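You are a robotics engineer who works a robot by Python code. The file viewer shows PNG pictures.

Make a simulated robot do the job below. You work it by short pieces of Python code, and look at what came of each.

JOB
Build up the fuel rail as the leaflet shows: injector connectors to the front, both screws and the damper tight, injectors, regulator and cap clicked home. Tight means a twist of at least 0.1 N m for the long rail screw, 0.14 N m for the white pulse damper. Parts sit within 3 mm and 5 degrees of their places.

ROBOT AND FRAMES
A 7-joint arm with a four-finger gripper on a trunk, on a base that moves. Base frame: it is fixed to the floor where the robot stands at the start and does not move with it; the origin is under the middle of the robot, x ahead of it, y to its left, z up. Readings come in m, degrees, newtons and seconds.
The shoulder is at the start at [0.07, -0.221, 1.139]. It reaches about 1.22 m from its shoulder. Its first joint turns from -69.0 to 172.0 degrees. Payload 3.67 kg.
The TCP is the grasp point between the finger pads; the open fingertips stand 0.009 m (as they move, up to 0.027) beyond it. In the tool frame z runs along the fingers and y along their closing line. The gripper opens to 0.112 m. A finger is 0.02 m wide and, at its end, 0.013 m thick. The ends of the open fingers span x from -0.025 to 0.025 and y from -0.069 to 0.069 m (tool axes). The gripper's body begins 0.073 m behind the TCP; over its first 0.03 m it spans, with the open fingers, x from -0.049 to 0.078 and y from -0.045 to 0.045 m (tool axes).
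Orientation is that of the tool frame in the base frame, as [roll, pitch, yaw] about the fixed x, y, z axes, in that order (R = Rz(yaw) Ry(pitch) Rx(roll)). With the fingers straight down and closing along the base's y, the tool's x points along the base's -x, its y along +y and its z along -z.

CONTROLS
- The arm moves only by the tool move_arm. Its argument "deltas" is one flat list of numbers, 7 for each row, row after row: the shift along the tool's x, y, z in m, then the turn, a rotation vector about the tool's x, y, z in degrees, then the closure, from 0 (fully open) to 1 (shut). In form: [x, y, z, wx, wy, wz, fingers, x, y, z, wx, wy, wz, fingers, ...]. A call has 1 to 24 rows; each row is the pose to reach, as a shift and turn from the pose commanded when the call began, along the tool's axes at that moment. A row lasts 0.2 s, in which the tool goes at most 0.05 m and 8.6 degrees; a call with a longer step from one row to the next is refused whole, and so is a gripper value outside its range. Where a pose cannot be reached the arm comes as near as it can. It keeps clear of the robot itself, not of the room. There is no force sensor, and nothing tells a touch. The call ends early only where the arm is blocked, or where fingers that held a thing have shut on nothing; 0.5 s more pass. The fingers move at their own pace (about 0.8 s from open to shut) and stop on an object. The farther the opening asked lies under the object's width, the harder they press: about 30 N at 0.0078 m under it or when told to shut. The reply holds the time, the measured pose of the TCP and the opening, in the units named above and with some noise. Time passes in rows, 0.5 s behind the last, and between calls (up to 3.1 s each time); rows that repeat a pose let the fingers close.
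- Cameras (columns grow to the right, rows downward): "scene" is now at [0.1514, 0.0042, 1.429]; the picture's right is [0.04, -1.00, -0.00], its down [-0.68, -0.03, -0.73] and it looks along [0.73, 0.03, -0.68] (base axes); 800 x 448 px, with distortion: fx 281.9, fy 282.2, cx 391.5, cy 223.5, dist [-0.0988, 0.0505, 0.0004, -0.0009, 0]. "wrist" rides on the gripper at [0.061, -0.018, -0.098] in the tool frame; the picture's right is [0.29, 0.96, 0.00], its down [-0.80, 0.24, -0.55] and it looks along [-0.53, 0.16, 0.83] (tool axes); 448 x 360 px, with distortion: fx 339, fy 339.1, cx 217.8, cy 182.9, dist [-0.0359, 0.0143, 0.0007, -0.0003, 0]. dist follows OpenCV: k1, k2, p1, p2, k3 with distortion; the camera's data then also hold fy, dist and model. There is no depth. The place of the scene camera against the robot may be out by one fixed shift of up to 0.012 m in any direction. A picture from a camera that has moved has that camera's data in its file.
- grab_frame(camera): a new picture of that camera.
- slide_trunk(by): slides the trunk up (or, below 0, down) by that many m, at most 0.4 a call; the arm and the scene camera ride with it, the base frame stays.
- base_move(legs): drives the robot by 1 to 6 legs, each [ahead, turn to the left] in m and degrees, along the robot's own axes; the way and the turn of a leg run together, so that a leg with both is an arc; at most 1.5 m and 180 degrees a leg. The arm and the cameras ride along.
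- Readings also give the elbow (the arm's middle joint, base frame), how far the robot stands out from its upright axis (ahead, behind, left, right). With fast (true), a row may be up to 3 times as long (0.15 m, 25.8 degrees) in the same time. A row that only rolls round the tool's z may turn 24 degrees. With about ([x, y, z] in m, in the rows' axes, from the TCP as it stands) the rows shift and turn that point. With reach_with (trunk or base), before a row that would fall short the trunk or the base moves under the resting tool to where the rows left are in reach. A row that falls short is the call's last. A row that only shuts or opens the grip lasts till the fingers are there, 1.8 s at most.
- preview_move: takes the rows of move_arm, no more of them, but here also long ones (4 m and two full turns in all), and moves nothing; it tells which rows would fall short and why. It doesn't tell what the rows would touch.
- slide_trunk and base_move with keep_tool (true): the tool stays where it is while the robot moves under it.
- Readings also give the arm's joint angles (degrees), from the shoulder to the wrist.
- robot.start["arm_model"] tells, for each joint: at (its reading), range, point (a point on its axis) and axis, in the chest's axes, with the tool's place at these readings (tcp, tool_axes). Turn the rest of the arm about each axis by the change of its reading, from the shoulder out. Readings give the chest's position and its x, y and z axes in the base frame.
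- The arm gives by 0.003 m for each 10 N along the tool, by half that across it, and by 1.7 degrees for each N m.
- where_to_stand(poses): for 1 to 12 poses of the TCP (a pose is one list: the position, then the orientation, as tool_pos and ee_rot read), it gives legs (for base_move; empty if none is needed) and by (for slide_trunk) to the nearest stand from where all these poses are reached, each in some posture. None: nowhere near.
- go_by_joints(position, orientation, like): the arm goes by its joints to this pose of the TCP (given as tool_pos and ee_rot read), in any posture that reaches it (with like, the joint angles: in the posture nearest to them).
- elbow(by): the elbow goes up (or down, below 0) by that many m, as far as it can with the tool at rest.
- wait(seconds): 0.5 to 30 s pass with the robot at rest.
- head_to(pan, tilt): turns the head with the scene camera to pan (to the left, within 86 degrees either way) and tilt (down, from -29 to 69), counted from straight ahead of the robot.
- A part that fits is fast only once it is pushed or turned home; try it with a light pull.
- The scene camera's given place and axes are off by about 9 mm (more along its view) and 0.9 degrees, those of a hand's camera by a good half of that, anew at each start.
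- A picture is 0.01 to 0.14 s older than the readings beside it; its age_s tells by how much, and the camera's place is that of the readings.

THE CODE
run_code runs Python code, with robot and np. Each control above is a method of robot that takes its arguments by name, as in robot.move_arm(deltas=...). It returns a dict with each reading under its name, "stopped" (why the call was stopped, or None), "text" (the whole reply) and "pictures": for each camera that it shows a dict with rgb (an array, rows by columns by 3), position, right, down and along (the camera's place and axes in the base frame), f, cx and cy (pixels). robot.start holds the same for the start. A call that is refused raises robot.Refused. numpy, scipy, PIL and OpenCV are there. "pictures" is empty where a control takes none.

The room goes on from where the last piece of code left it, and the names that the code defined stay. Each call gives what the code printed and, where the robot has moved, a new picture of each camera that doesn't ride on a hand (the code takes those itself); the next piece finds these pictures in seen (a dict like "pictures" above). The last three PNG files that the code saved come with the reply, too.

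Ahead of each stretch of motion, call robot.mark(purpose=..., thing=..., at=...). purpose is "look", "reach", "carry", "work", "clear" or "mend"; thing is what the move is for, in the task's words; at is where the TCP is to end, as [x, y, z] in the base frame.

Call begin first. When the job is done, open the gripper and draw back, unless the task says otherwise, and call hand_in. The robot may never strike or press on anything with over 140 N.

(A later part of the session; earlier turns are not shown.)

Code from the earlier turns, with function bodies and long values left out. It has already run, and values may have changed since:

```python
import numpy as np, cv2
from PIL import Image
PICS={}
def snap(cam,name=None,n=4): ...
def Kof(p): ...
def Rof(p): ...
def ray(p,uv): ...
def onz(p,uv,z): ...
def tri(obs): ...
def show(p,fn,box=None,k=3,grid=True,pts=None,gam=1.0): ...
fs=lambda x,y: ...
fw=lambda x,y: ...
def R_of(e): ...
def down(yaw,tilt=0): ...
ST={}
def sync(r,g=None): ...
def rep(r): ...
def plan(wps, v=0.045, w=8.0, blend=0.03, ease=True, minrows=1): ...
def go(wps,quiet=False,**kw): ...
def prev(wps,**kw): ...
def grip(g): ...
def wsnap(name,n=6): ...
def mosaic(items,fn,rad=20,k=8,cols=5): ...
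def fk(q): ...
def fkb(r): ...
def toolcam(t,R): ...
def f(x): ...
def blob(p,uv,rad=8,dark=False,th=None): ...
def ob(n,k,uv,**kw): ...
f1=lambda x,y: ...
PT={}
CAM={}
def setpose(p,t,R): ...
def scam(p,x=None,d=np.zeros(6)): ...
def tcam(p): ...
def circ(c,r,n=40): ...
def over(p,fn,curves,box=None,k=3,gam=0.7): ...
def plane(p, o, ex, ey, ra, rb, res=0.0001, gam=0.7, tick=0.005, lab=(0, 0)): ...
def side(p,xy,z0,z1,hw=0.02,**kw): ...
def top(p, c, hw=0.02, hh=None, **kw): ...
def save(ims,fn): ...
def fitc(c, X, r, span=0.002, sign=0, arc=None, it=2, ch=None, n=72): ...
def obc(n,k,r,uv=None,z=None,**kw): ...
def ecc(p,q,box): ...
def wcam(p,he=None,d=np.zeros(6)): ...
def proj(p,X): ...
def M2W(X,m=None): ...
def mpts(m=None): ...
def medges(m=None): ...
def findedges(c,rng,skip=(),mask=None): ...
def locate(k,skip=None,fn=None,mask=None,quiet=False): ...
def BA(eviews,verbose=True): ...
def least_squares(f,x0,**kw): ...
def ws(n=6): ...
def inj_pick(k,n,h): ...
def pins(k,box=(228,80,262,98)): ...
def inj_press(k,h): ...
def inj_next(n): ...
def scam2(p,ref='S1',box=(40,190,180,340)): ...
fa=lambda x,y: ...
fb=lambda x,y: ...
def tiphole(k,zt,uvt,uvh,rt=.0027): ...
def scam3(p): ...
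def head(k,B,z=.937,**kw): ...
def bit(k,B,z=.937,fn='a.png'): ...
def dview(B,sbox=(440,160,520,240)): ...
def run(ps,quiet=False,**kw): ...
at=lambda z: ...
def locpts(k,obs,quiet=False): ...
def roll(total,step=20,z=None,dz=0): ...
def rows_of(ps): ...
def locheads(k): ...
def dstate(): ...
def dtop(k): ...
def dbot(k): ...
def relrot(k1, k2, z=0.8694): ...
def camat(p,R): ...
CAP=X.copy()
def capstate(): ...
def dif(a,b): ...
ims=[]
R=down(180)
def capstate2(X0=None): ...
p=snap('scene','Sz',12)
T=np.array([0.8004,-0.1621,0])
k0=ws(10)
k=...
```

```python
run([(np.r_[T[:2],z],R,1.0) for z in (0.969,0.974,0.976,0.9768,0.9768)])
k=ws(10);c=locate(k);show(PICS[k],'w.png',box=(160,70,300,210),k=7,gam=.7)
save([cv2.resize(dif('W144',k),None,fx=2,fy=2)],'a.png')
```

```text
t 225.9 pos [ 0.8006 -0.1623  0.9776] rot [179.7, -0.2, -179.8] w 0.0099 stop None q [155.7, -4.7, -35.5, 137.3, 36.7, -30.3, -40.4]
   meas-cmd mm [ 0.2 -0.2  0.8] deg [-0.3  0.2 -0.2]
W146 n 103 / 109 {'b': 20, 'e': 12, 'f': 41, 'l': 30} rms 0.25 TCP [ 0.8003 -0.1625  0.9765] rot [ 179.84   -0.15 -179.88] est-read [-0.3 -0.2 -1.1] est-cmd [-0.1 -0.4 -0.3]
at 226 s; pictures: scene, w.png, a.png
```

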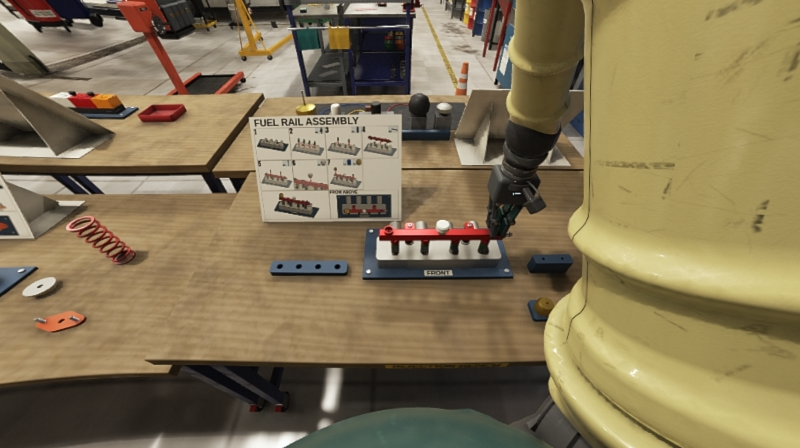

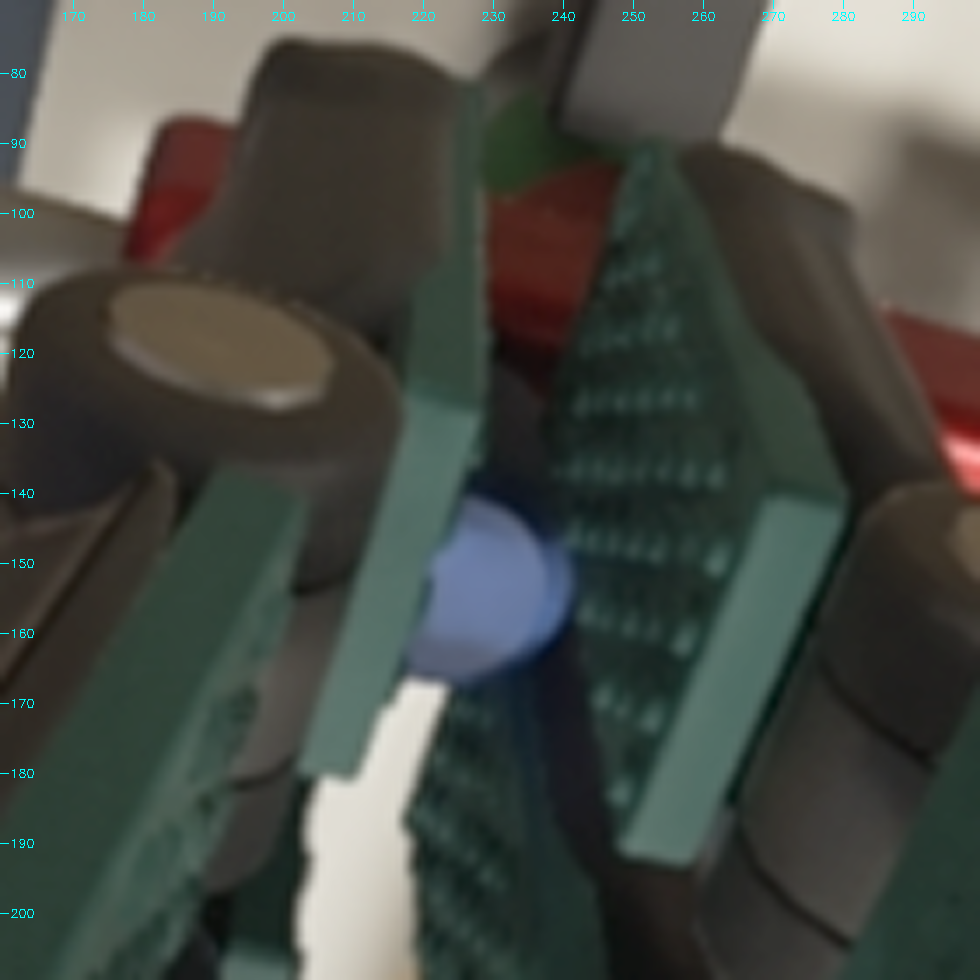

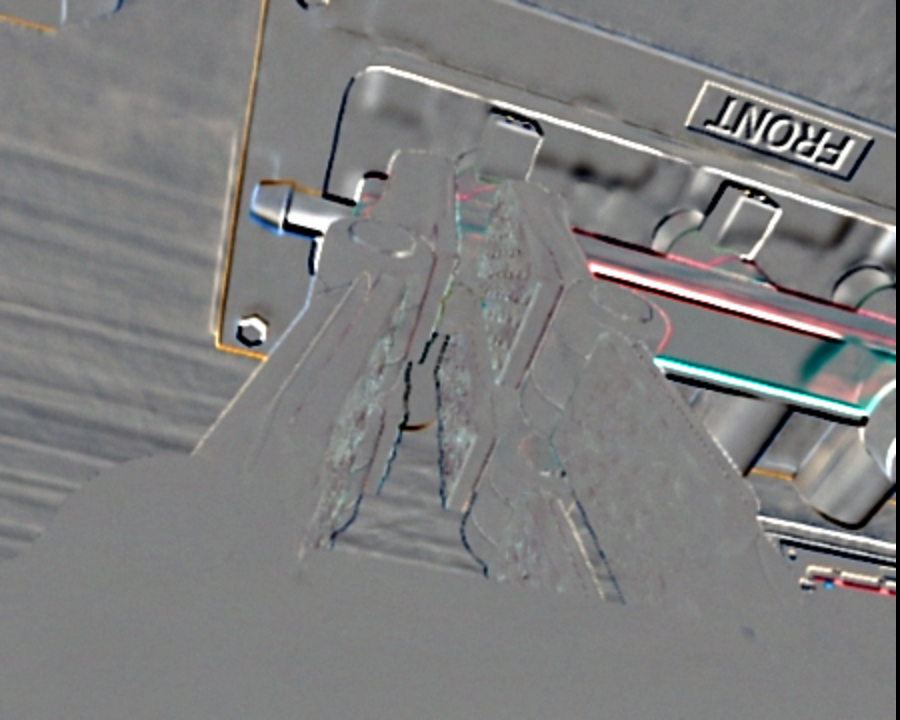

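```python
print(PT)
robot.mark(purpose='mend',thing='blue cap',at=[0.7999,-0.162,0.9747])
T=np.array([0.7999,-0.1620,0])
def zs_(zz,T_=None,g=1.0): return run([(np.r_[(T if T_ is None else T_)[:2],z],R,g) for z in zz])
zs_((0.984,0.994,0.999,0.999))
k=ws(10);c=locate(k)
zs_((0.994,0.988,0.984,0.981,0.9785,0.9785,0.9785))
k=ws(10);c=locate(k)
zs_((0.976,0.9745,0.9745,0.9745))
k=ws(10);c=locate(k)
zs_((0.970,0.9655,0.9655,0.9655))
kS=ws(10);c=locate(kS);show(PICS[kS],'w.png',box=(160,70,300,210),k=7,gam=.7)
```

```text
{'bBL': array([0.9   , 0.1351, 0.8341]), 'bBR': array([ 0.9013, -0.2153,  0.8341]), 'bFL': array([0.7648, 0.1346, 0.8341]), 'bFR': array([ 0.7661, -0.2158,  0.8341]), 'h1': array([0.8002, 0.0676, 0.8694]), 'h2': array([ 0.8004, -0.0045,  0.8694]), 'h3': array([ 0.8007, -0.0765,  0.8694]), 'h4': array([ 0.801 , -0.1486,  0.8694]), 'i1': array([0.7784, 0.3639, 0.888 ]), 'i2': array([0.7786, 0.3141, 0.888 ]), 'i3': array([0.7787, 0.2642, 0.888 ]), 'i4': array([0.7788, 0.2143, 0.888 ]), 'nip': array([0.6662, 0.3613, 0.8632]), 's1': array([0.8876, 0.4326, 0.8717]), 'tA': array([0.6344, 0.2894, 0.8381]), 'tB': array([0.6342, 0.4329, 0.8381]), 'port': array([0.6658, 0.4824, 0.8649]), 'sock': array([0.6674, 0.2396, 0.8588]), 'sc1': array([ 0.7821, -0.3055,  0.885 ]), 'sc2': array([ 0.7826, -0.3564,  0.8847]), 'sh1': array([ 0.7814, -0.3056,  0.8585]), 'sh2': array([ 0.7804, -0.3544,  0.8609]), 'cap': array([ 0.8673, -0.3126,  0.8338]), 'reg': array([ 0.66  , -0.2712,  0.8649]), 'redtop': array([ 0.7946, -0.4865,  1.0453]), 'redhole': array([ 0.7945, -0.4881,  0.8899]), 'yeltop': array([ 0.7077, -0.4865,  1.015 ]), 'yelhole': array([ 0.7124, -0.4907,  0.8873]), 'blkBL': array([ 0.8488, -0.4541,  0.8872]), 'redFL': array([ 0.7832, -0.4738,  1.0367]), 'redFR': array([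 0.7791, -0.5071,  1.0413]), 'redBL': array([ 0.8172, -0.4715,  1.0389]), 'redbotFL': array([ 0.7717, -0.4685,  0.9423]), 'redbotBL': array([ 0.8107, -0.4681,  0.9386]), 'lugL': array([ 0.7982, -0.4585,  0.9238]), 'dam': array([ 1.0595, -0.2536,  0.8416])}
t 226.9 pos [ 0.8003 -0.1611  0.9999] rot [179.7, -0.2, -179.8] w 0.0099 stop None q [157.4, -6.8, -36.5, 137.0, 35.2, -33.5, -39.2]
   meas-cmd mm [0.4 0.9 0.9] deg [-0.3  0.2 -0.2]
W147 n 110 / 111 {'b': 17, 'e': 12, 'f': 45, 'l': 36} rms 0.28 TCP [ 0.7996 -0.1613  0.9981] rot [ 179.88   -0.17 -179.9 ] est-read [-0.7 -0.2 -1.8] est-cmd [-0.3  0.7 -0.9]
t 228.4 pos [ 0.7988 -0.1626  0.98  ] rot [179.7, -0.1, -179.8] w 0.0099 stop None q [156.2, -4.5, -35.4, 137.5, 36.1, -30.2, -40.0]
   meas-cmd mm [-1.1 -0.6  1.5] deg [-0.3  0.1 -0.2]
W148 n 97 / 109 {'b': 20, 'e': 12, 'f': 41, 'l': 24} rms 0.14 TCP [ 0.7994 -0.1627  0.9787] rot [ 179.82    0.03 -179.83] est-read [ 0.6 -0.1 -1.3] est-cmd [-0.5 -0.7  0.2]
t 229.3 pos [ 0.8003 -0.1633  0.9759] rot [179.7, -0.1, -179.8] w 0.0099 stop None q [156.0, -4.2, -35.2, 137.5, 36.2, -29.7, -40.1]
   meas-cmd mm [ 0.4 -1.3  1.4] deg [-0.3  0.1 -0.2]
W149 n 96 / 108 {'b': 21, 'e': 11, 'f': 40, 'l': 24} rms 0.15 TCP [ 0.7997 -0.1628  0.9753] rot [ 179.7    -0.03 -179.84] est-read [-0.6  0.5 -0.6] est-cmd [-0.2 -0.8  0.8]
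t 230.2 pos [ 0.7991 -0.1614  0.9766] rot [179.9, 0.1, -179.8] w 0.0099 stop None q [155.8, -3.9, -35.0, 137.4, 36.3, -29.2, -40.0]
   meas-cmd mm [-0.8  0.6 11.1] deg [-0.1 -0.1 -0.2]
W150 n 95 / 107 {'b': 20, 'e': 11, 'f': 40, 'l': 24} rms 0.13 TCP [ 0.7997 -0.1618  0.9751] rot [-179.94    0.22 -179.86] est-read [ 0.6 -0.4 -1.5] est-cmd [-0.2  0.2  9.6]
at 230 s; pictures: scene, w.png
```

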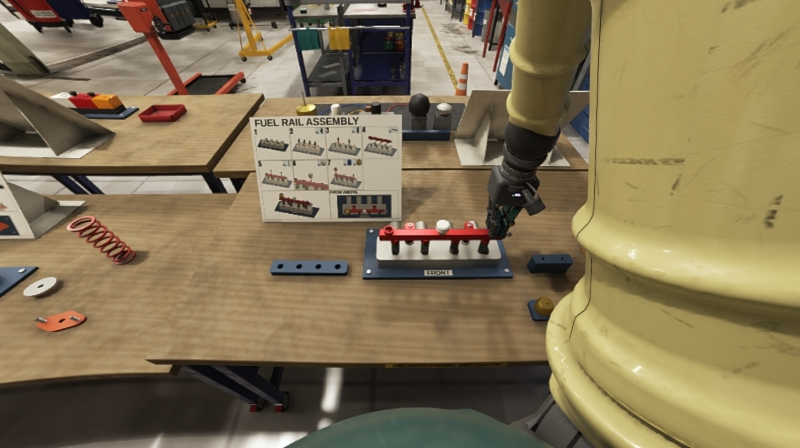

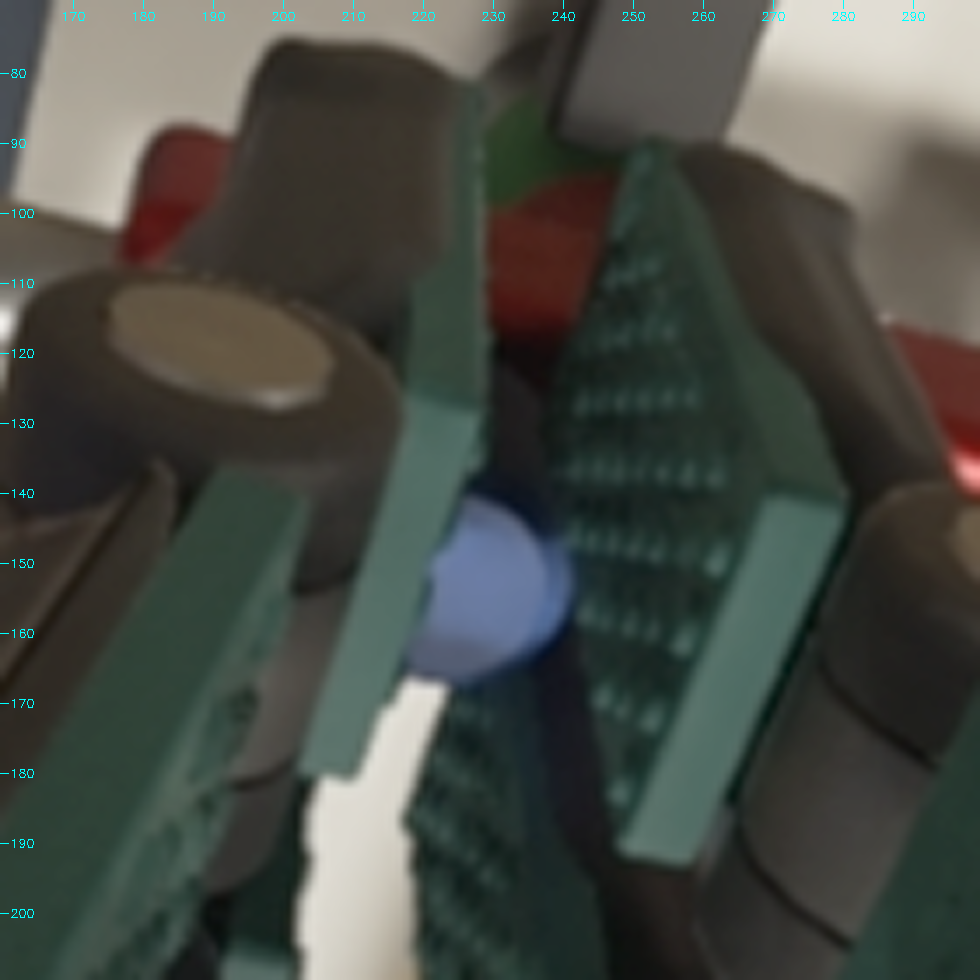

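```python
robot.mark(purpose='work',thing='blue cap',at=[0.7999,-0.162,0.975])
zs_((0.969,0.972,0.9738,0.9746,0.9750,0.9750))
k1=ws(10);c=locate(k1)
zs_((0.9754,0.9758,0.9758,0.9758))
k2=ws(10);c=locate(k2)
save([cv2.resize(dif(a,b),None,fx=2,fy=2) for a,b in ((kS,k1),(k1,k2))],'a.png')
```

```text
t 231.5 pos [ 0.7991 -0.1614  0.9767] rot [179.9, 0.1, -179.8] w 0.0099 stop None q [156.1, -4.0, -35.0, 137.6, 36.2, -29.2, -39.9]
   meas-cmd mm [-0.8  0.6  1.7] deg [-0.1 -0.1 -0.2]
W151 n 95 / 107 {'b': 20, 'e': 11, 'f': 40, 'l': 24} rms 0.13 TCP [ 0.7998 -0.1618  0.9751] rot [-179.93    0.24 -179.89] est-read [ 0.7 -0.4 -1.6] est-cmd [-0.1  0.2  0.1]
t 232.4 pos [ 0.7991 -0.1614  0.9767] rot [-180.0, 0.1, -179.8] w 0.0099 stop None q [156.0, -4.2, -34.9, 137.6, 36.2, -29.2, -39.8]
   meas-cmd mm [-0.8  0.6  0.9] deg [-0.  -0.1 -0.2]
W152 n 96 / 108 {'b': 21, 'e': 11, 'f': 40, 'l': 24} rms 0.12 TCP [ 0.7997 -0.1618  0.9751] rot [-179.84    0.25 -179.89] est-read [ 0.6 -0.4 -1.6] est-cmd [-0.2  0.2 -0.7]
at 232 s; pictures: scene, a.png
```

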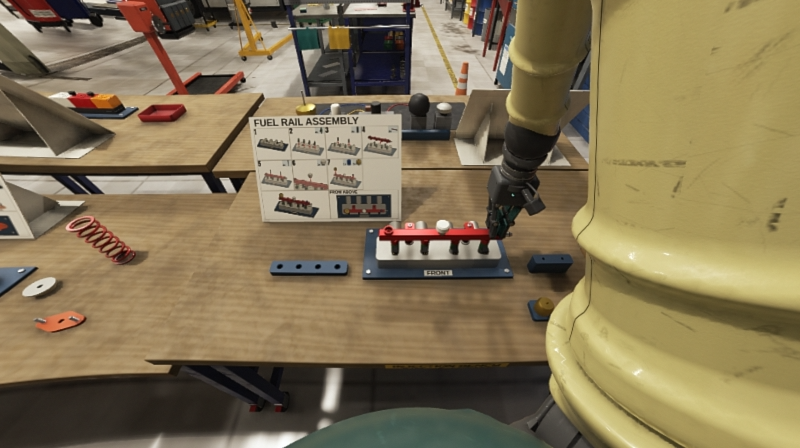

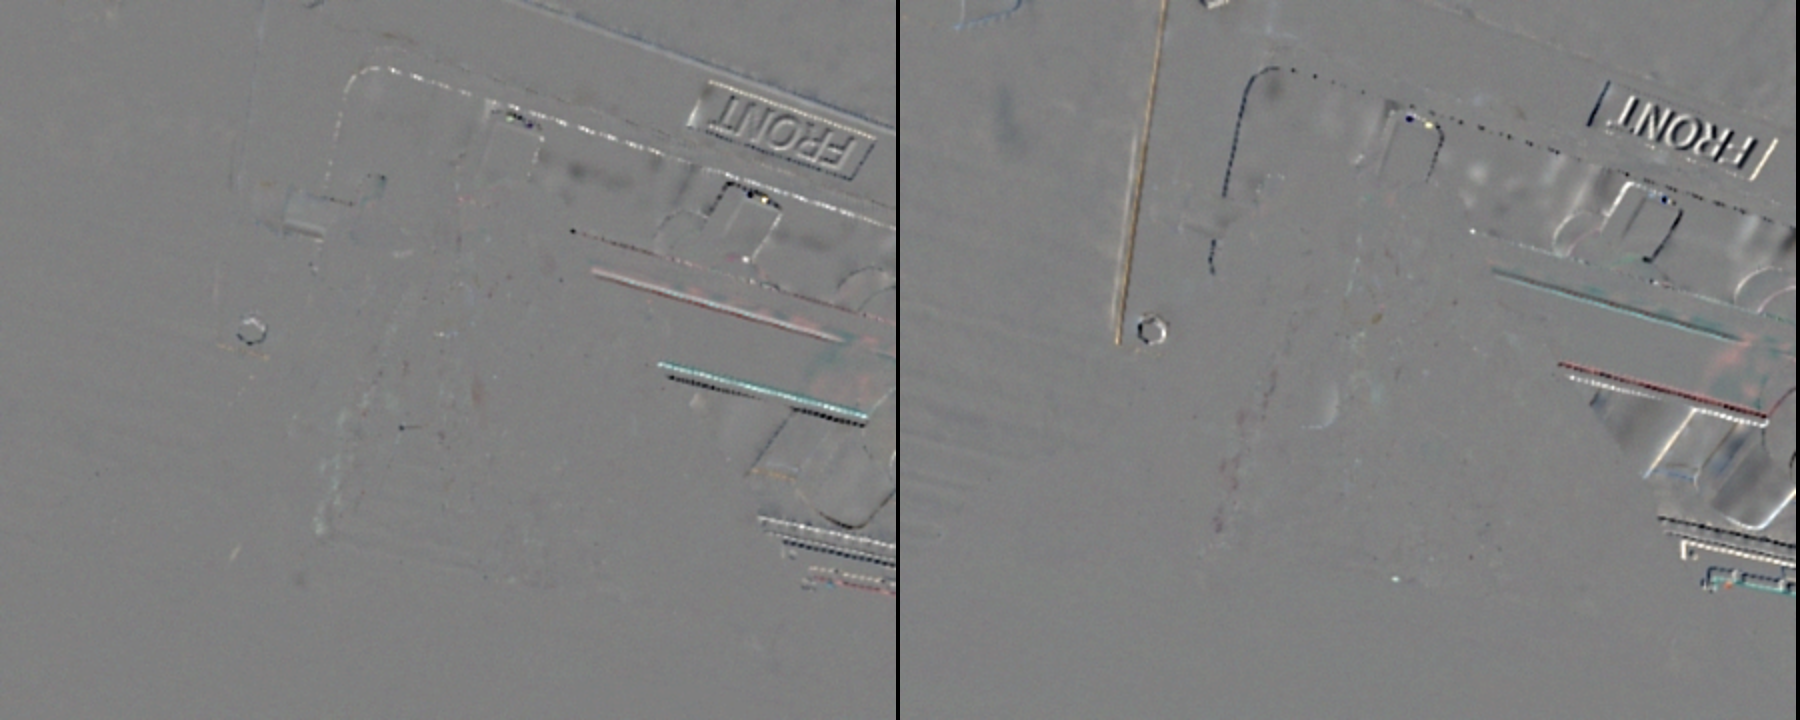

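```python
robot.mark(purpose='clear',thing='blue cap',at=[0.7999,-0.162,0.975])
run([(np.r_[T[:2],0.9749],R,1.0),(np.r_[T[:2],0.9749],R,0.77)])
k,c=capstate2();show(PICS[k],'w.png',box=(160,70,300,210),k=7,gam=.7)
SOCK=M2W([0,0.1215,0.0836]);REG=PT['reg'].copy();print(SOCK)
def views(X,z0,z1,hw,fn,lo=2,elmax=90,usetop=False):
    ims=[]
    for kk in PICS:
        if not(kk[0]=='W' and kk[1:].isdigit() and lo<=int(kk[1:])): continue
        cc=CAM[kk] if kk in CAM else wcam(PICS[kk]);d=X-cc['position']
        if d@cc['along']<0.05: continue
        u=proj(cc,X)
        if 8<u[0]<440 and 8<u[1]<260:
            el=np.degrees(np.arcsin(-d[2]/np.linalg.norm(d)))
            im=top(cc,X,hw=hw,res=0.0002) if usetop else side(cc,X[:2],z0,z1,hw=hw,res=0.0002,tick=0.01)
            if el<elmax: ims.append(cv2.putText(im,'%s %d'%(kk,el),(40,im.shape[0]-8),0,0.6,(0,255,255),2))
    while len(ims)%6: ims.append(ims[0]*0)
    Image.fromarray(np.vstack([np.hstack(ims[i:i+6]) for i in range(0,len(ims),6)])).save(fn)
views(REG-[0,0,.015],0.79,0.89,0.03,'a.png');views(SOCK,0,0,0.025,'b.png',lo=58,usetop=True)
```

```text
t 233.3 pos [ 0.7991 -0.16    0.9741] rot [179.9, 0.1, -179.8] w 0.0261 stop None q [155.6, -4.5, -35.2, 137.8, 37.5, -29.3, -41.1]
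   meas-cmd mm [-0.8  2.  -0.8] deg [-0.1 -0.1 -0.2]
W153 n 89 / 102 {'b': 17, 'e': 8, 'f': 40, 'l': 24} rms 0.18 TCP [ 0.7983 -0.1615  0.974 ] rot [-179.84    0.14 -179.9 ] est-read [-0.8 -1.5 -0.1] est-cmd [-1.6  0.5 -0.9]
in hand [-2.49 -0.15 13.71] px [220.92 158.02] r 6.08 0.85 top by axis [ 800.2 -161.9  961.4]
[0.8001 0.081  0.953 ]
at 233 s; pictures: scene, w.png, a.png, b.png
```

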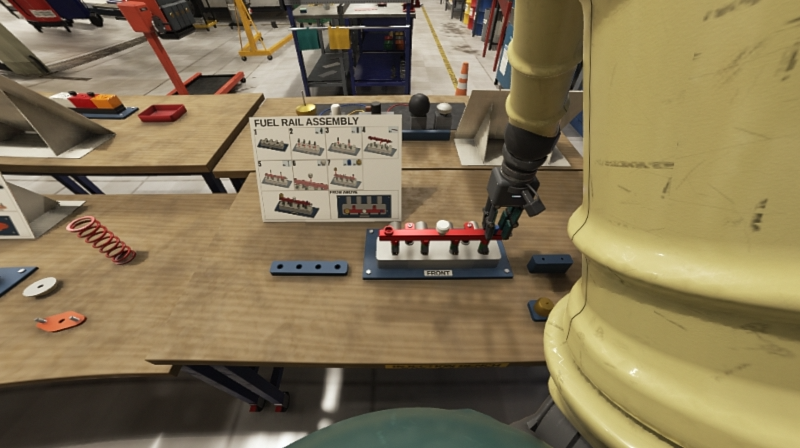

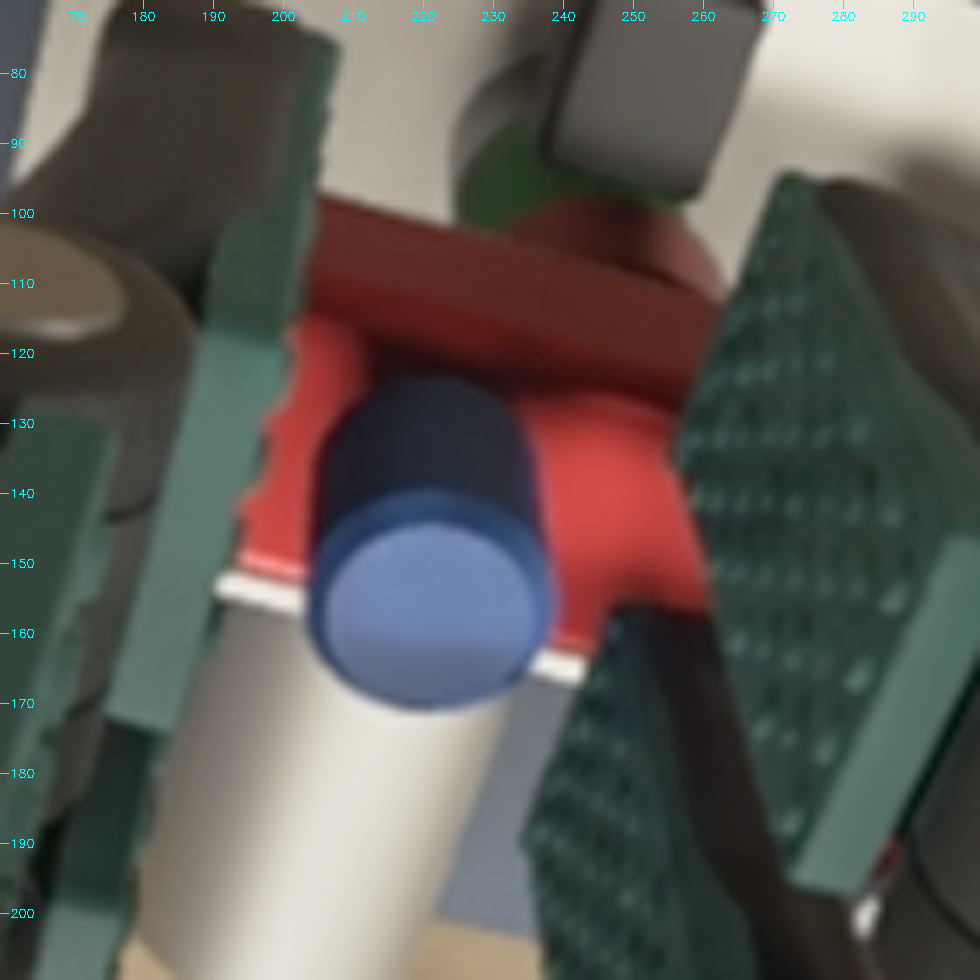

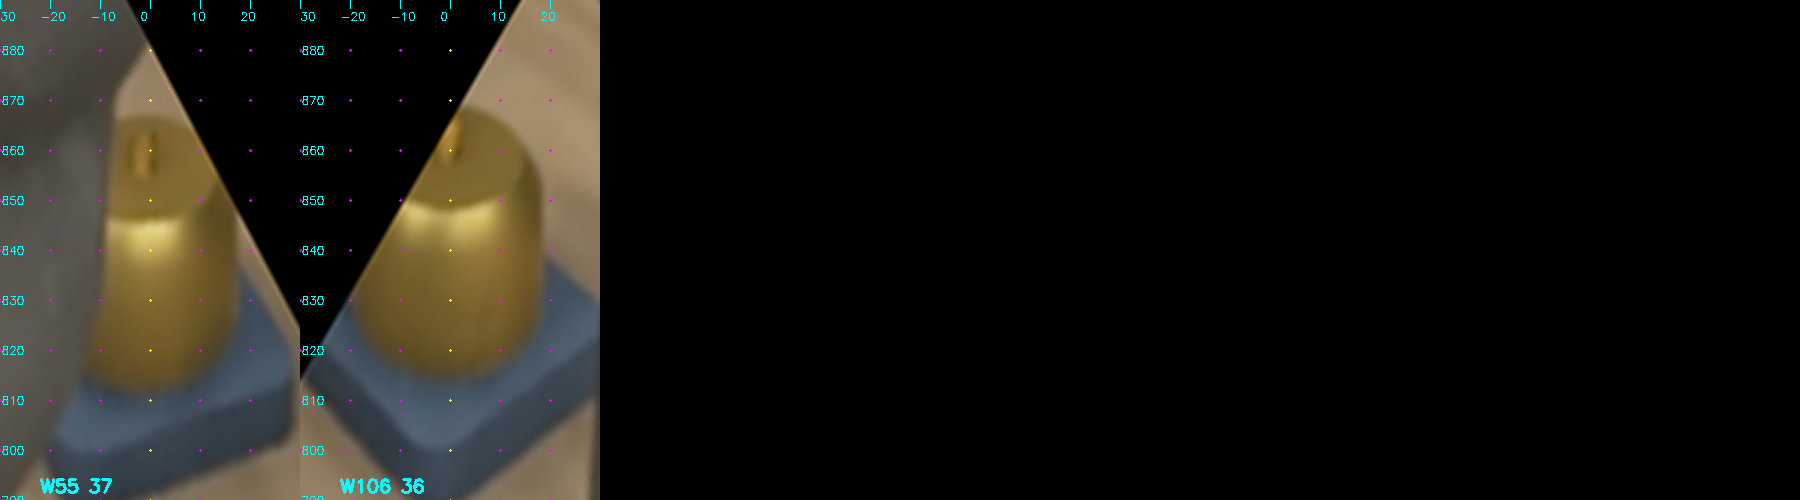

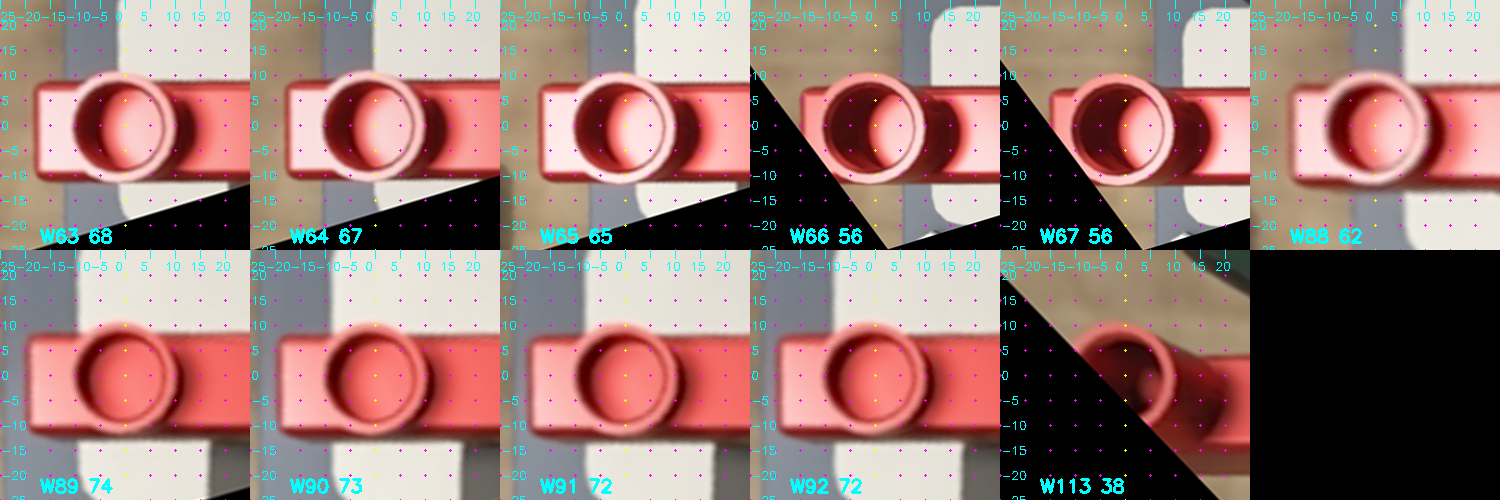

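```python
REG=np.array([0.660,-0.2712,0.8575])
wps=[([0.7999,-0.162,1.003],R,0.72,0.025),([0.70,-0.245,0.985],R,0.5),([0.660,-0.2712,0.935],R,0.48),([0.660,-0.2712,0.902],R,0.48,0.03)]
prev(wps,blend=0.015)
robot.mark(purpose='reach',thing='regulator',at=[0.660,-0.2712,0.858])
go(wps,blend=0.015)
k=ws(8);c=wcam(PICS[k]);over(c,'w.png',[circ(REG,.015),circ(REG-[0,0,.03],.019)],k=3)
save([top(c,REG,hw=0.03),side(c,REG[:2],0.78,0.89,hw=0.03,res=0.00015)],'a.png')
```

```text
8 would fall short: row 4, 5, 6, 7, 8 (row 4: joint 4 at its end (1 is at the shoulder); short by 0.019 m and 0.0 degrees; the last pose is in reach with the trunk moved by 0.2 m; with reach_with the robot looks for a place from which the rows are in reach)
STOPPED t: 234.6
tool_pos: [0.7368, -0.2146, 0.9929]
ee_rot: [179.9, -0.2, -179.8]
grip_width: 0.0511
joint angles: [161.6, -2.5, -42.8, 143.9, 31.8, -27.9, -45.5]
elbow: [0.5481, -0.0534, 1.6235]
out of reach, approached as far as the arm can: row 4 (row 4: joint 4 at its end (1 is at the shoulder); short by 0.02 m and 0.0 degrees)
joints allow a turn about the tool's z of: [60.0, -150.0]
trunk travel left (down, up): [-0.587, 0.253]
robot x, y, heading: [0.2201, 0.0449, 24.2]
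stands out: [0.426, 0.28, 0.3, 0.518]
chest position: [0.22, 0.0479, 1.1391]
chest axes: [[0.9112, 0.4119, -0.0007], [-0.4119, 0.9112, -0.0002], [0.0005, 0.0004, 1.0]]
head pan, tilt: [-24.0, 47.1]
Traceback (most recent call last):
  File "code128", line 5, in <module>
    go(wps,blend=0.015)
    ~~^^^^^^^^^^^^^^^^^
  File "code6", line 38, in go
    def go(wps,quiet=False,**kw): return run(plan(wps,**kw),quiet)
                                         ~~~^^^^^^^^^^^^^^^^^^^^^^
  File "code77", line 7, in run
    print('STOPPED',r['text']);sync(r);raise RuntimeError('move ended short')
                                       ^^^^^^^^^^^^^^^^^^^^^^^^^^^^^^^^^^^^^^
RuntimeError: move ended short
at 235 s; pictures: scene
```

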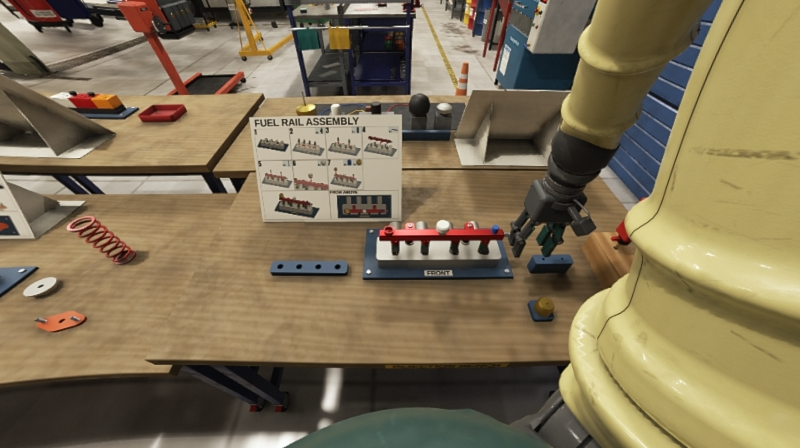

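```python
print(ST['p'],ST['g'],ST['R'].as_euler('xyz',degrees=True))
P_=[[0.660,-0.2712,0.858],[0.660,-0.2712,0.905],[0.70,-0.24,0.97],[0.76,-0.10,1.03],[0.7997,0.081,1.02],[0.7997,0.081,0.975]]
print(robot.where_to_stand(poses=[p+[180,0,180] for p in P_])['text'])
am=robot.start['arm_model'];print(am)
r=ST['r'];Cp=np.array(r['chest position']);Ca=np.array(r['chest axes'])
```

```text
[ 0.7368 -0.2146  0.9929] 0.48 [ 179.9   -0.2 -179.8]
legs: [[0.0, -90.0], [-0.075, 0.0], [0.0, 90.0]]
by: 0.0
{'at': [166.43, -9.06, 41.51, 105.91, -2.76, -58.02, 43.73], 'range': [[-66.0, 170.0], [-23.0, 147.0], [-147.0, 147.0], [2.0, 144.0], [-164.0, 164.0], [-115.0, 115.0], [-172.0, 172.0]], 'point': [[0.0699, -0.1361, 0.0001], [0.0699, -0.2214, 0.0001], [0.106, -0.1968, 0.1499], [0.216, -0.1156, 0.4892], [0.3254, -0.0134, 0.4388], [0.5255, 0.1779, 0.2659], [0.5255, 0.1779, 0.2109]], 'axis': [[0.0, -1.0, 0.0001], [0.9721, 0.0, -0.2345], [0.2316, 0.1575, 0.96], [-0.6719, 0.7395, 0.0408], [0.613, 0.5862, -0.5297], [0.6912, -0.7227, 0.0001], [0.0, -0.0001, -1.0]], 'slides': [False, False, False, False, False, False, False], 'tcp': [0.5255, 0.1779, 0.0444], 'tool_axes': [[-1.0, 0.0001, 0.0], [0.0001, 1.0, -0.0001], [0.0, -0.0001, -1.0]]}
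at 235 s; pictures: scene
```

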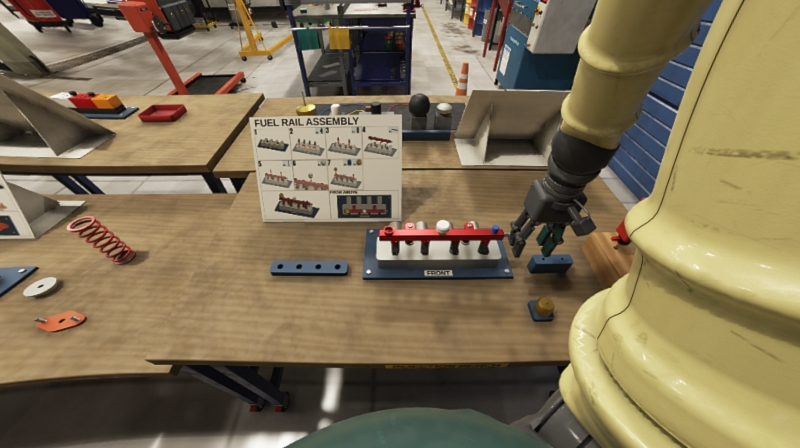

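```python
robot.mark(purpose='reach',thing='regulator',at=[0.660,-0.2712,0.858])
r=robot.base_move(legs=[[-0.11,0]]);print(r['text']);sync(r)
R=down(180)
wps=[([0.658,-0.270,0.945],R,0.48),([0.660,-0.2712,0.905],R,0.48,0.03)]
prev(wps)
```

```text
t: 236.4
tool_pos: [0.6354, -0.2585, 0.993]
ee_rot: [179.9, -0.2, -179.8]
grip_width: 0.0511
joint angles: [161.5, -2.6, -42.7, 143.8, 31.7, -27.9, -45.4]
elbow: [0.4466, -0.0919, 1.6228]
trunk travel left (down, up): [-0.587, 0.253]
robot x, y, heading: [0.1173, 0.0025, 24.3]
stands out: [0.426, 0.28, 0.3, 0.519]
chest position: [0.1177, 0.0021, 1.1387]
chest axes: [[0.9114, 0.4116, 0.0001], [-0.4116, 0.9114, 0.0005], [0.0001, -0.0005, 1.0]]
head pan, tilt: [-24.0, 47.1]
4 every row is in reach
at 236 s; pictures: scene
```

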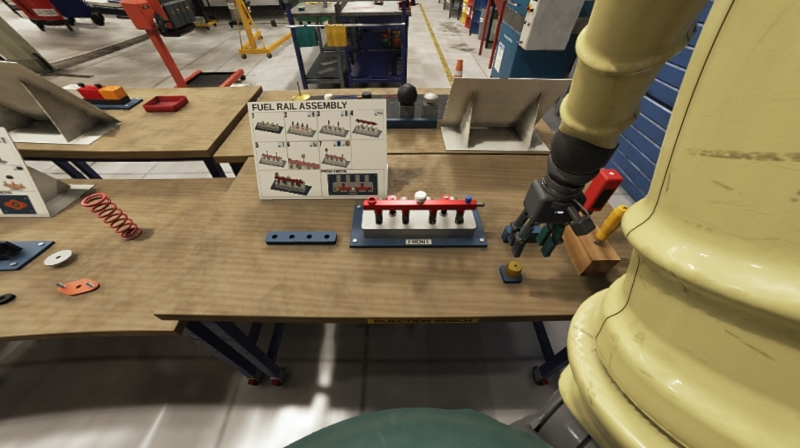

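```python
go(wps)
k=ws(8);c=wcam(PICS[k]);over(c,'w.png',[circ(REG,.015),circ(REG-[0,0,.03],.019)],k=3)
save([top(c,REG,hw=0.03),side(c,REG[:2],0.78,0.89,hw=0.03,res=0.00015)],'a.png')
```

```text
t 237.7 pos [ 0.6592 -0.2704  0.9053] rot [179.9, -0.3, -179.8] w 0.0577 stop None q [154.2, 10.3, -38.0, 141.5, 33.7, -14.7, -47.2]
   meas-cmd mm [-0.8  0.8  0.3] deg [-0.1  0.3 -0.2]
at 238 s; pictures: scene, w.png, a.png
```

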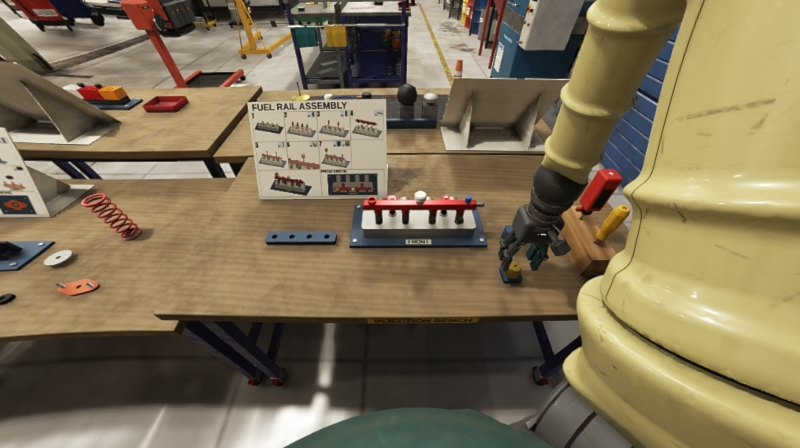

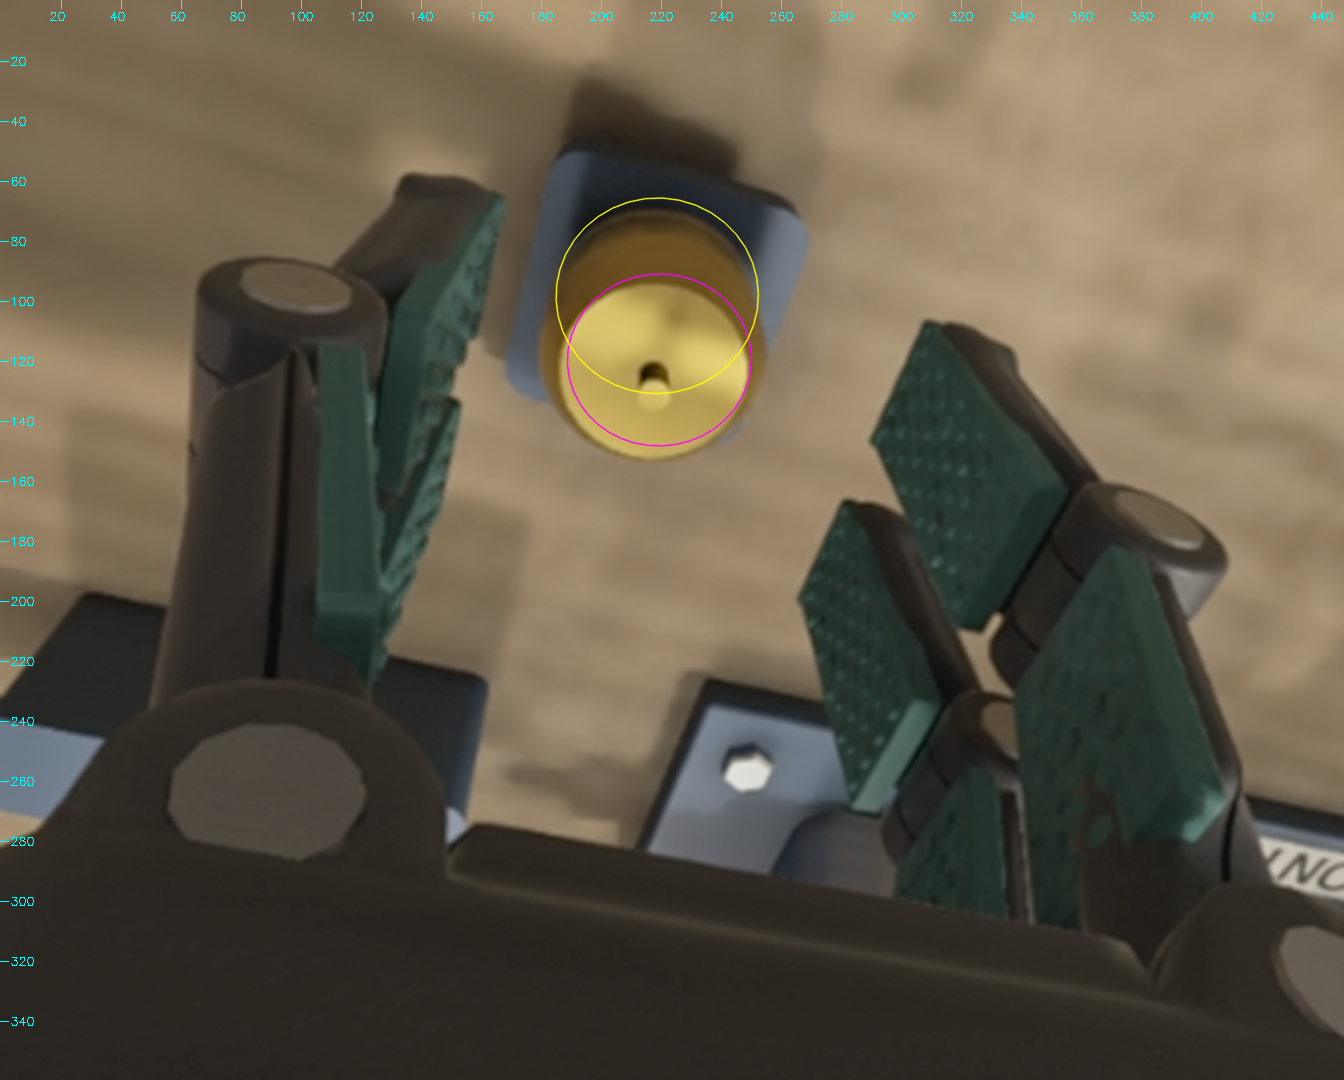

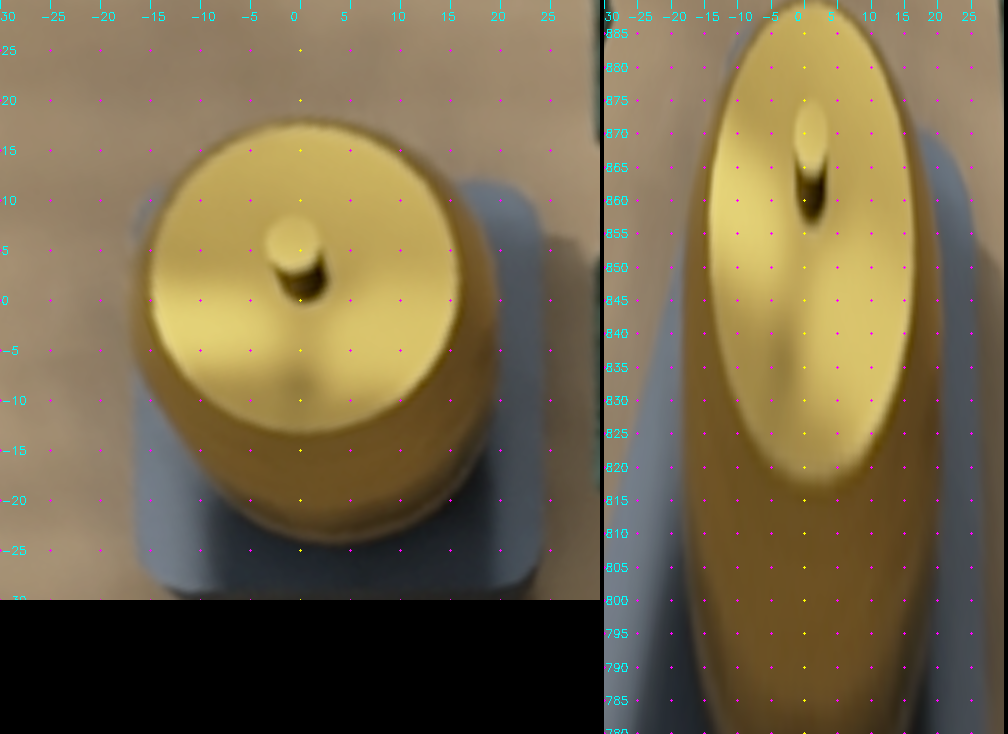

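```python
kA=k;XA,rA,q=fitc(c,REG+[.002,-.0005,0],.0154,span=.001,it=3,sign=-1);print(XA,rA,q)
go([([0.6620,-0.2720,0.8595],R,0.53,0.02)])
k=ws(8);c=wcam(PICS[k]);XB,rB,q=fitc(c,XA,.0154,span=.0025,it=5,sign=-1);print(XB,rB,q,'in tool',c['eR'].inv().apply(XB-c['ep']))
print(tri([(wcam(PICS[kA]),proj(wcam(PICS[kA]),XA)),(c,proj(c,XB))]))
e=c['eR'].inv().apply(XB-c['ep'])
if np.abs(e[:2]).max()<0.003:
    grip(1.0);k=ws(8)
ct=tcam(PICS[k]);XT,rT,q=fitc(ct,[0,0,e[2]],.0154,span=.0025,it=5,sign=-1);print(XT,rT,q)
over(ct,'w.png',[circ(XT,rT),circ(XT+[0,0,.03],.019)],k=3)
```

```text
[ 0.6621 -0.2716  0.8575] 0.01530024978618421 1.0
t 239.2 pos [ 0.6621 -0.2713  0.8585] rot [179.9, 0.1, -179.8] w 0.0519 stop None q [150.9, 17.2, -34.8, 140.9, 33.9, -7.0, -47.7]
   meas-cmd mm [ 0.1  0.7 -1. ] deg [-0.1 -0.1 -0.2]
[ 0.6627 -0.2718  0.8575] 0.015286278957562356 1.0 in tool [-0.0006 -0.0005  0.001 ]
(array([ 0.6612, -0.2721,  0.86  ]), array([0.0002, 0.0002]))
t 240.3 pos [ 0.6622 -0.2702  0.8595] rot [-180.0, 0.0, -179.8] w 0.0363 stop None q [150.8, 16.9, -34.9, 140.8, 33.9, -7.3, -47.7]
   meas-cmd mm [0.2 1.8 0. ] deg [ 0.   0.  -0.2]
[-0.      0.0003  0.001 ] 0.015229882553399951 1.0
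at 240 s; pictures: scene, w.png
```

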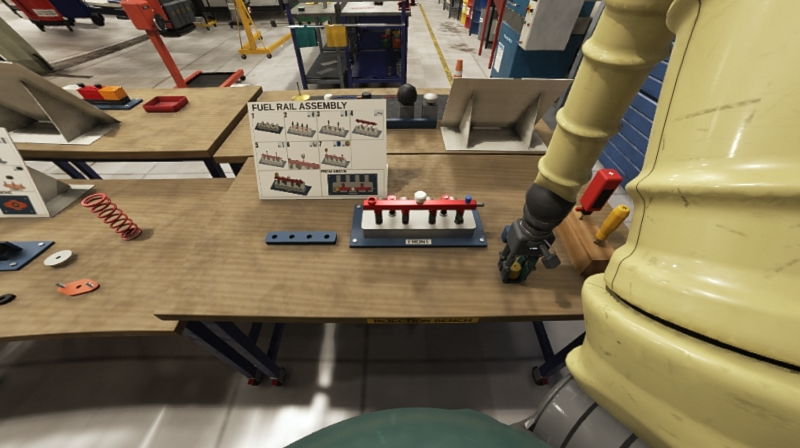

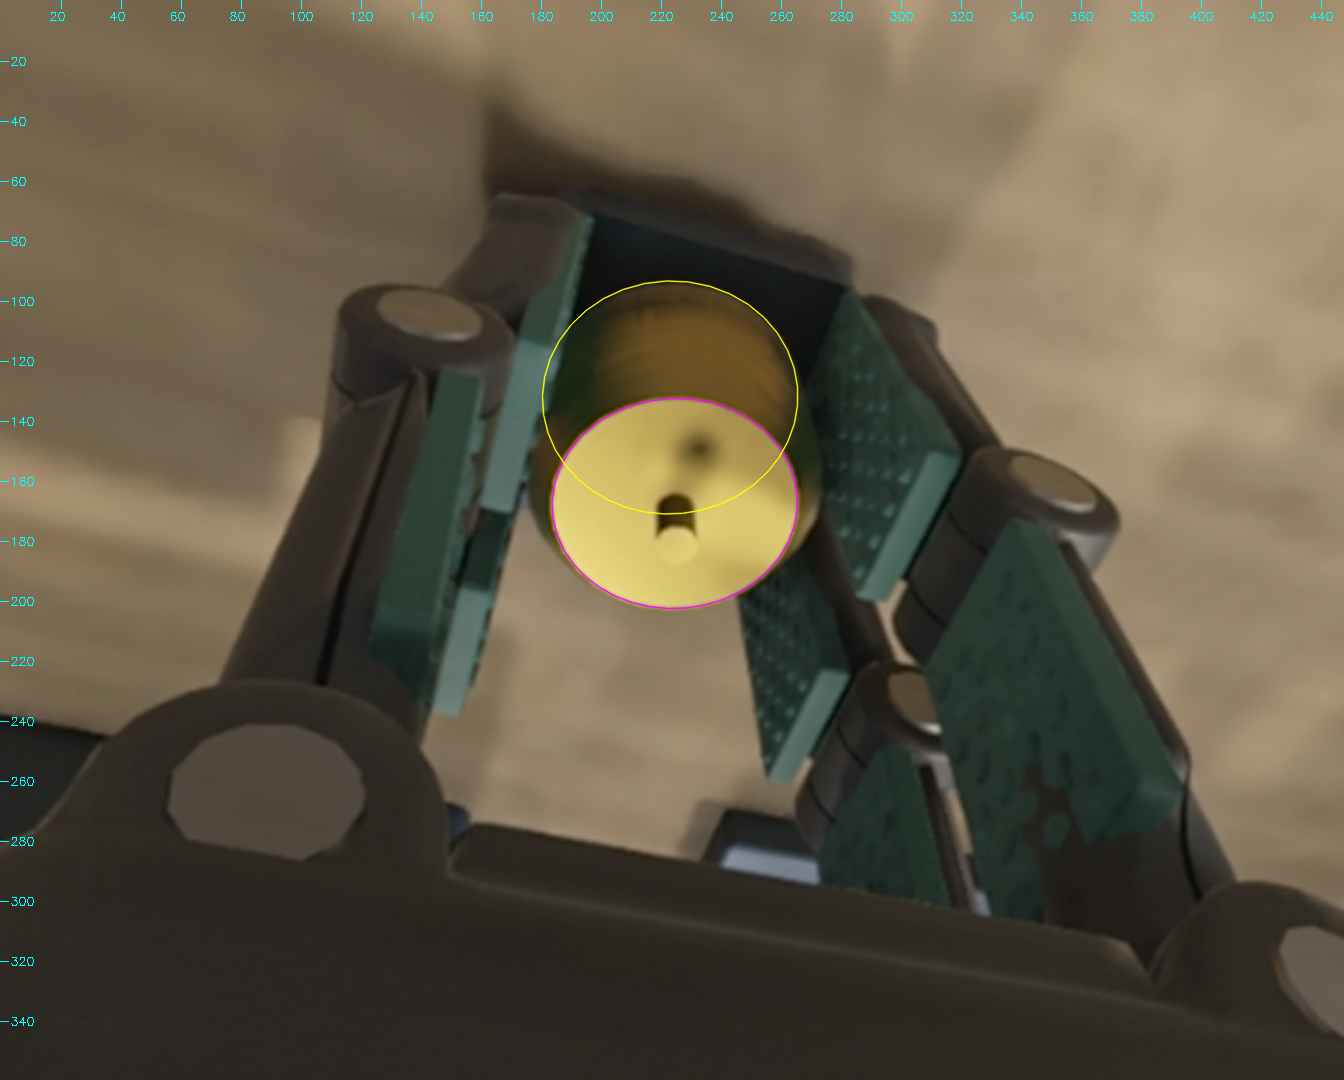

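```python
REGT=XT.copy()
obs=[]
for kk in ['W63','W64','W65','W66','W67','W88','W89','W91']:
    X,rr,q=fitc(CAM[kk],[0.7997,0.0815,0.954],.0088,span=.0012,it=3,sign=1,arc=(20,160));X2,rr2,q2=fitc(CAM[kk],[0.7997,0.0815,0.954],.011,span=.001,it=3,sign=-1,arc=(200,340));print(kk,X,round(rr,4),round(q,2),X2,round(rr2,4),round(q2,2),'mid y',round((X[1]+rr+0.0022+X2[1]-rr2)/2,4))
wps=[([0.662,-0.272,0.895],R,1.0,0.02),([0.70,-0.14,0.99],R,1.0),([0.765,0.045,1.028],R,1.0),([0.809,0.081,1.018],R,1.0,0.03)]
ps=plan(wps,blend=0.04);t=robot.preview_move(deltas=rows_of(ps))['text'];print(len(ps),t);print([p[0].round(4).tolist() for p in ps[:4]])
if 'every row' in t:
    robot.mark(purpose='carry',thing='regulator',at=[0.7997,0.081,0.985])
    run(ps)
    k=ws(8);c=locate(k);SOCK=np.array([0.7997,0.081,0.955])
    over(c,'w.png',[circ(SOCK,.011),circ(SOCK,.0088)],k=3);save([top(c,SOCK,hw=0.025)],'a.png')
    p=snap('scene','Sr',12);show(p,'s.png',box=(340,150,410,225),k=12,gam=.8)
    print(fitc(tcam(PICS[k]),REGT,.0153,span=.002,it=4,sign=-1))
```

```text
W63 [0.7998 0.0818 0.954 ] 0.0092 1.0 [0.7996 0.0815 0.954 ] 0.0107 0.92 mid y 0.082
W64 [0.8   0.082 0.954] 0.0092 1.0 [0.7998 0.0816 0.954 ] 0.0106 0.97 mid y 0.0821
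W65 [0.7995 0.0818 0.954 ] 0.0091 1.0 [0.7994 0.0815 0.954 ] 0.0107 0.96 mid y 0.0819
W66 [0.7995 0.0817 0.954 ] 0.0092 1.0 [0.7995 0.0816 0.954 ] 0.0109 1.0 mid y 0.0819
W67 [0.7992 0.0818 0.954 ] 0.0093 1.0 [0.7991 0.0817 0.954 ] 0.0109 1.0 mid y 0.0821
W88 [0.7996 0.0814 0.954 ] 0.009 1.0 [0.7996 0.0811 0.954 ] 0.011 0.92 mid y 0.0814
W89 [0.7998 0.0817 0.954 ] 0.0092 1.0 [0.7992 0.0806 0.954 ] 0.0099 0.89 mid y 0.0819
W91 [0.7994 0.0816 0.954 ] 0.0091 1.0 [0.7993 0.0813 0.954 ] 0.0108 0.85 mid y 0.0817
13 every row is in reach
[[0.662, -0.272, 0.8692], [0.6625, -0.2704, 0.8885], [0.6697, -0.2452, 0.9143], [0.6797, -0.2106, 0.9392]]
t 243.4 pos [0.8103 0.0809 1.0162] rot [-180.0, 0.0, -179.8] w 0.0363 stop None q [152.7, -12.7, -8.5, 114.7, 23.1, -41.6, 4.6]
   meas-cmd mm [ 1.3 -0.1 -1.8] deg [ 0.   0.  -0.2]
W157 n 25 / 25 {'b': 12, 'e': 4, 'f': 9} rms 0.13 TCP [0.8102 0.0809 1.0164] rot [-180.    -0.  -179.8] est-read [-0.1  0.   0.2] est-cmd [ 1.2 -0.1 -1.6]
(array([-0.0001,  0.0003,  0.001 ]), np.float64(0.01523908538234652), np.float64(0.9444444444444444))
at 243 s; pictures: scene, w.png, a.png, s.png
```

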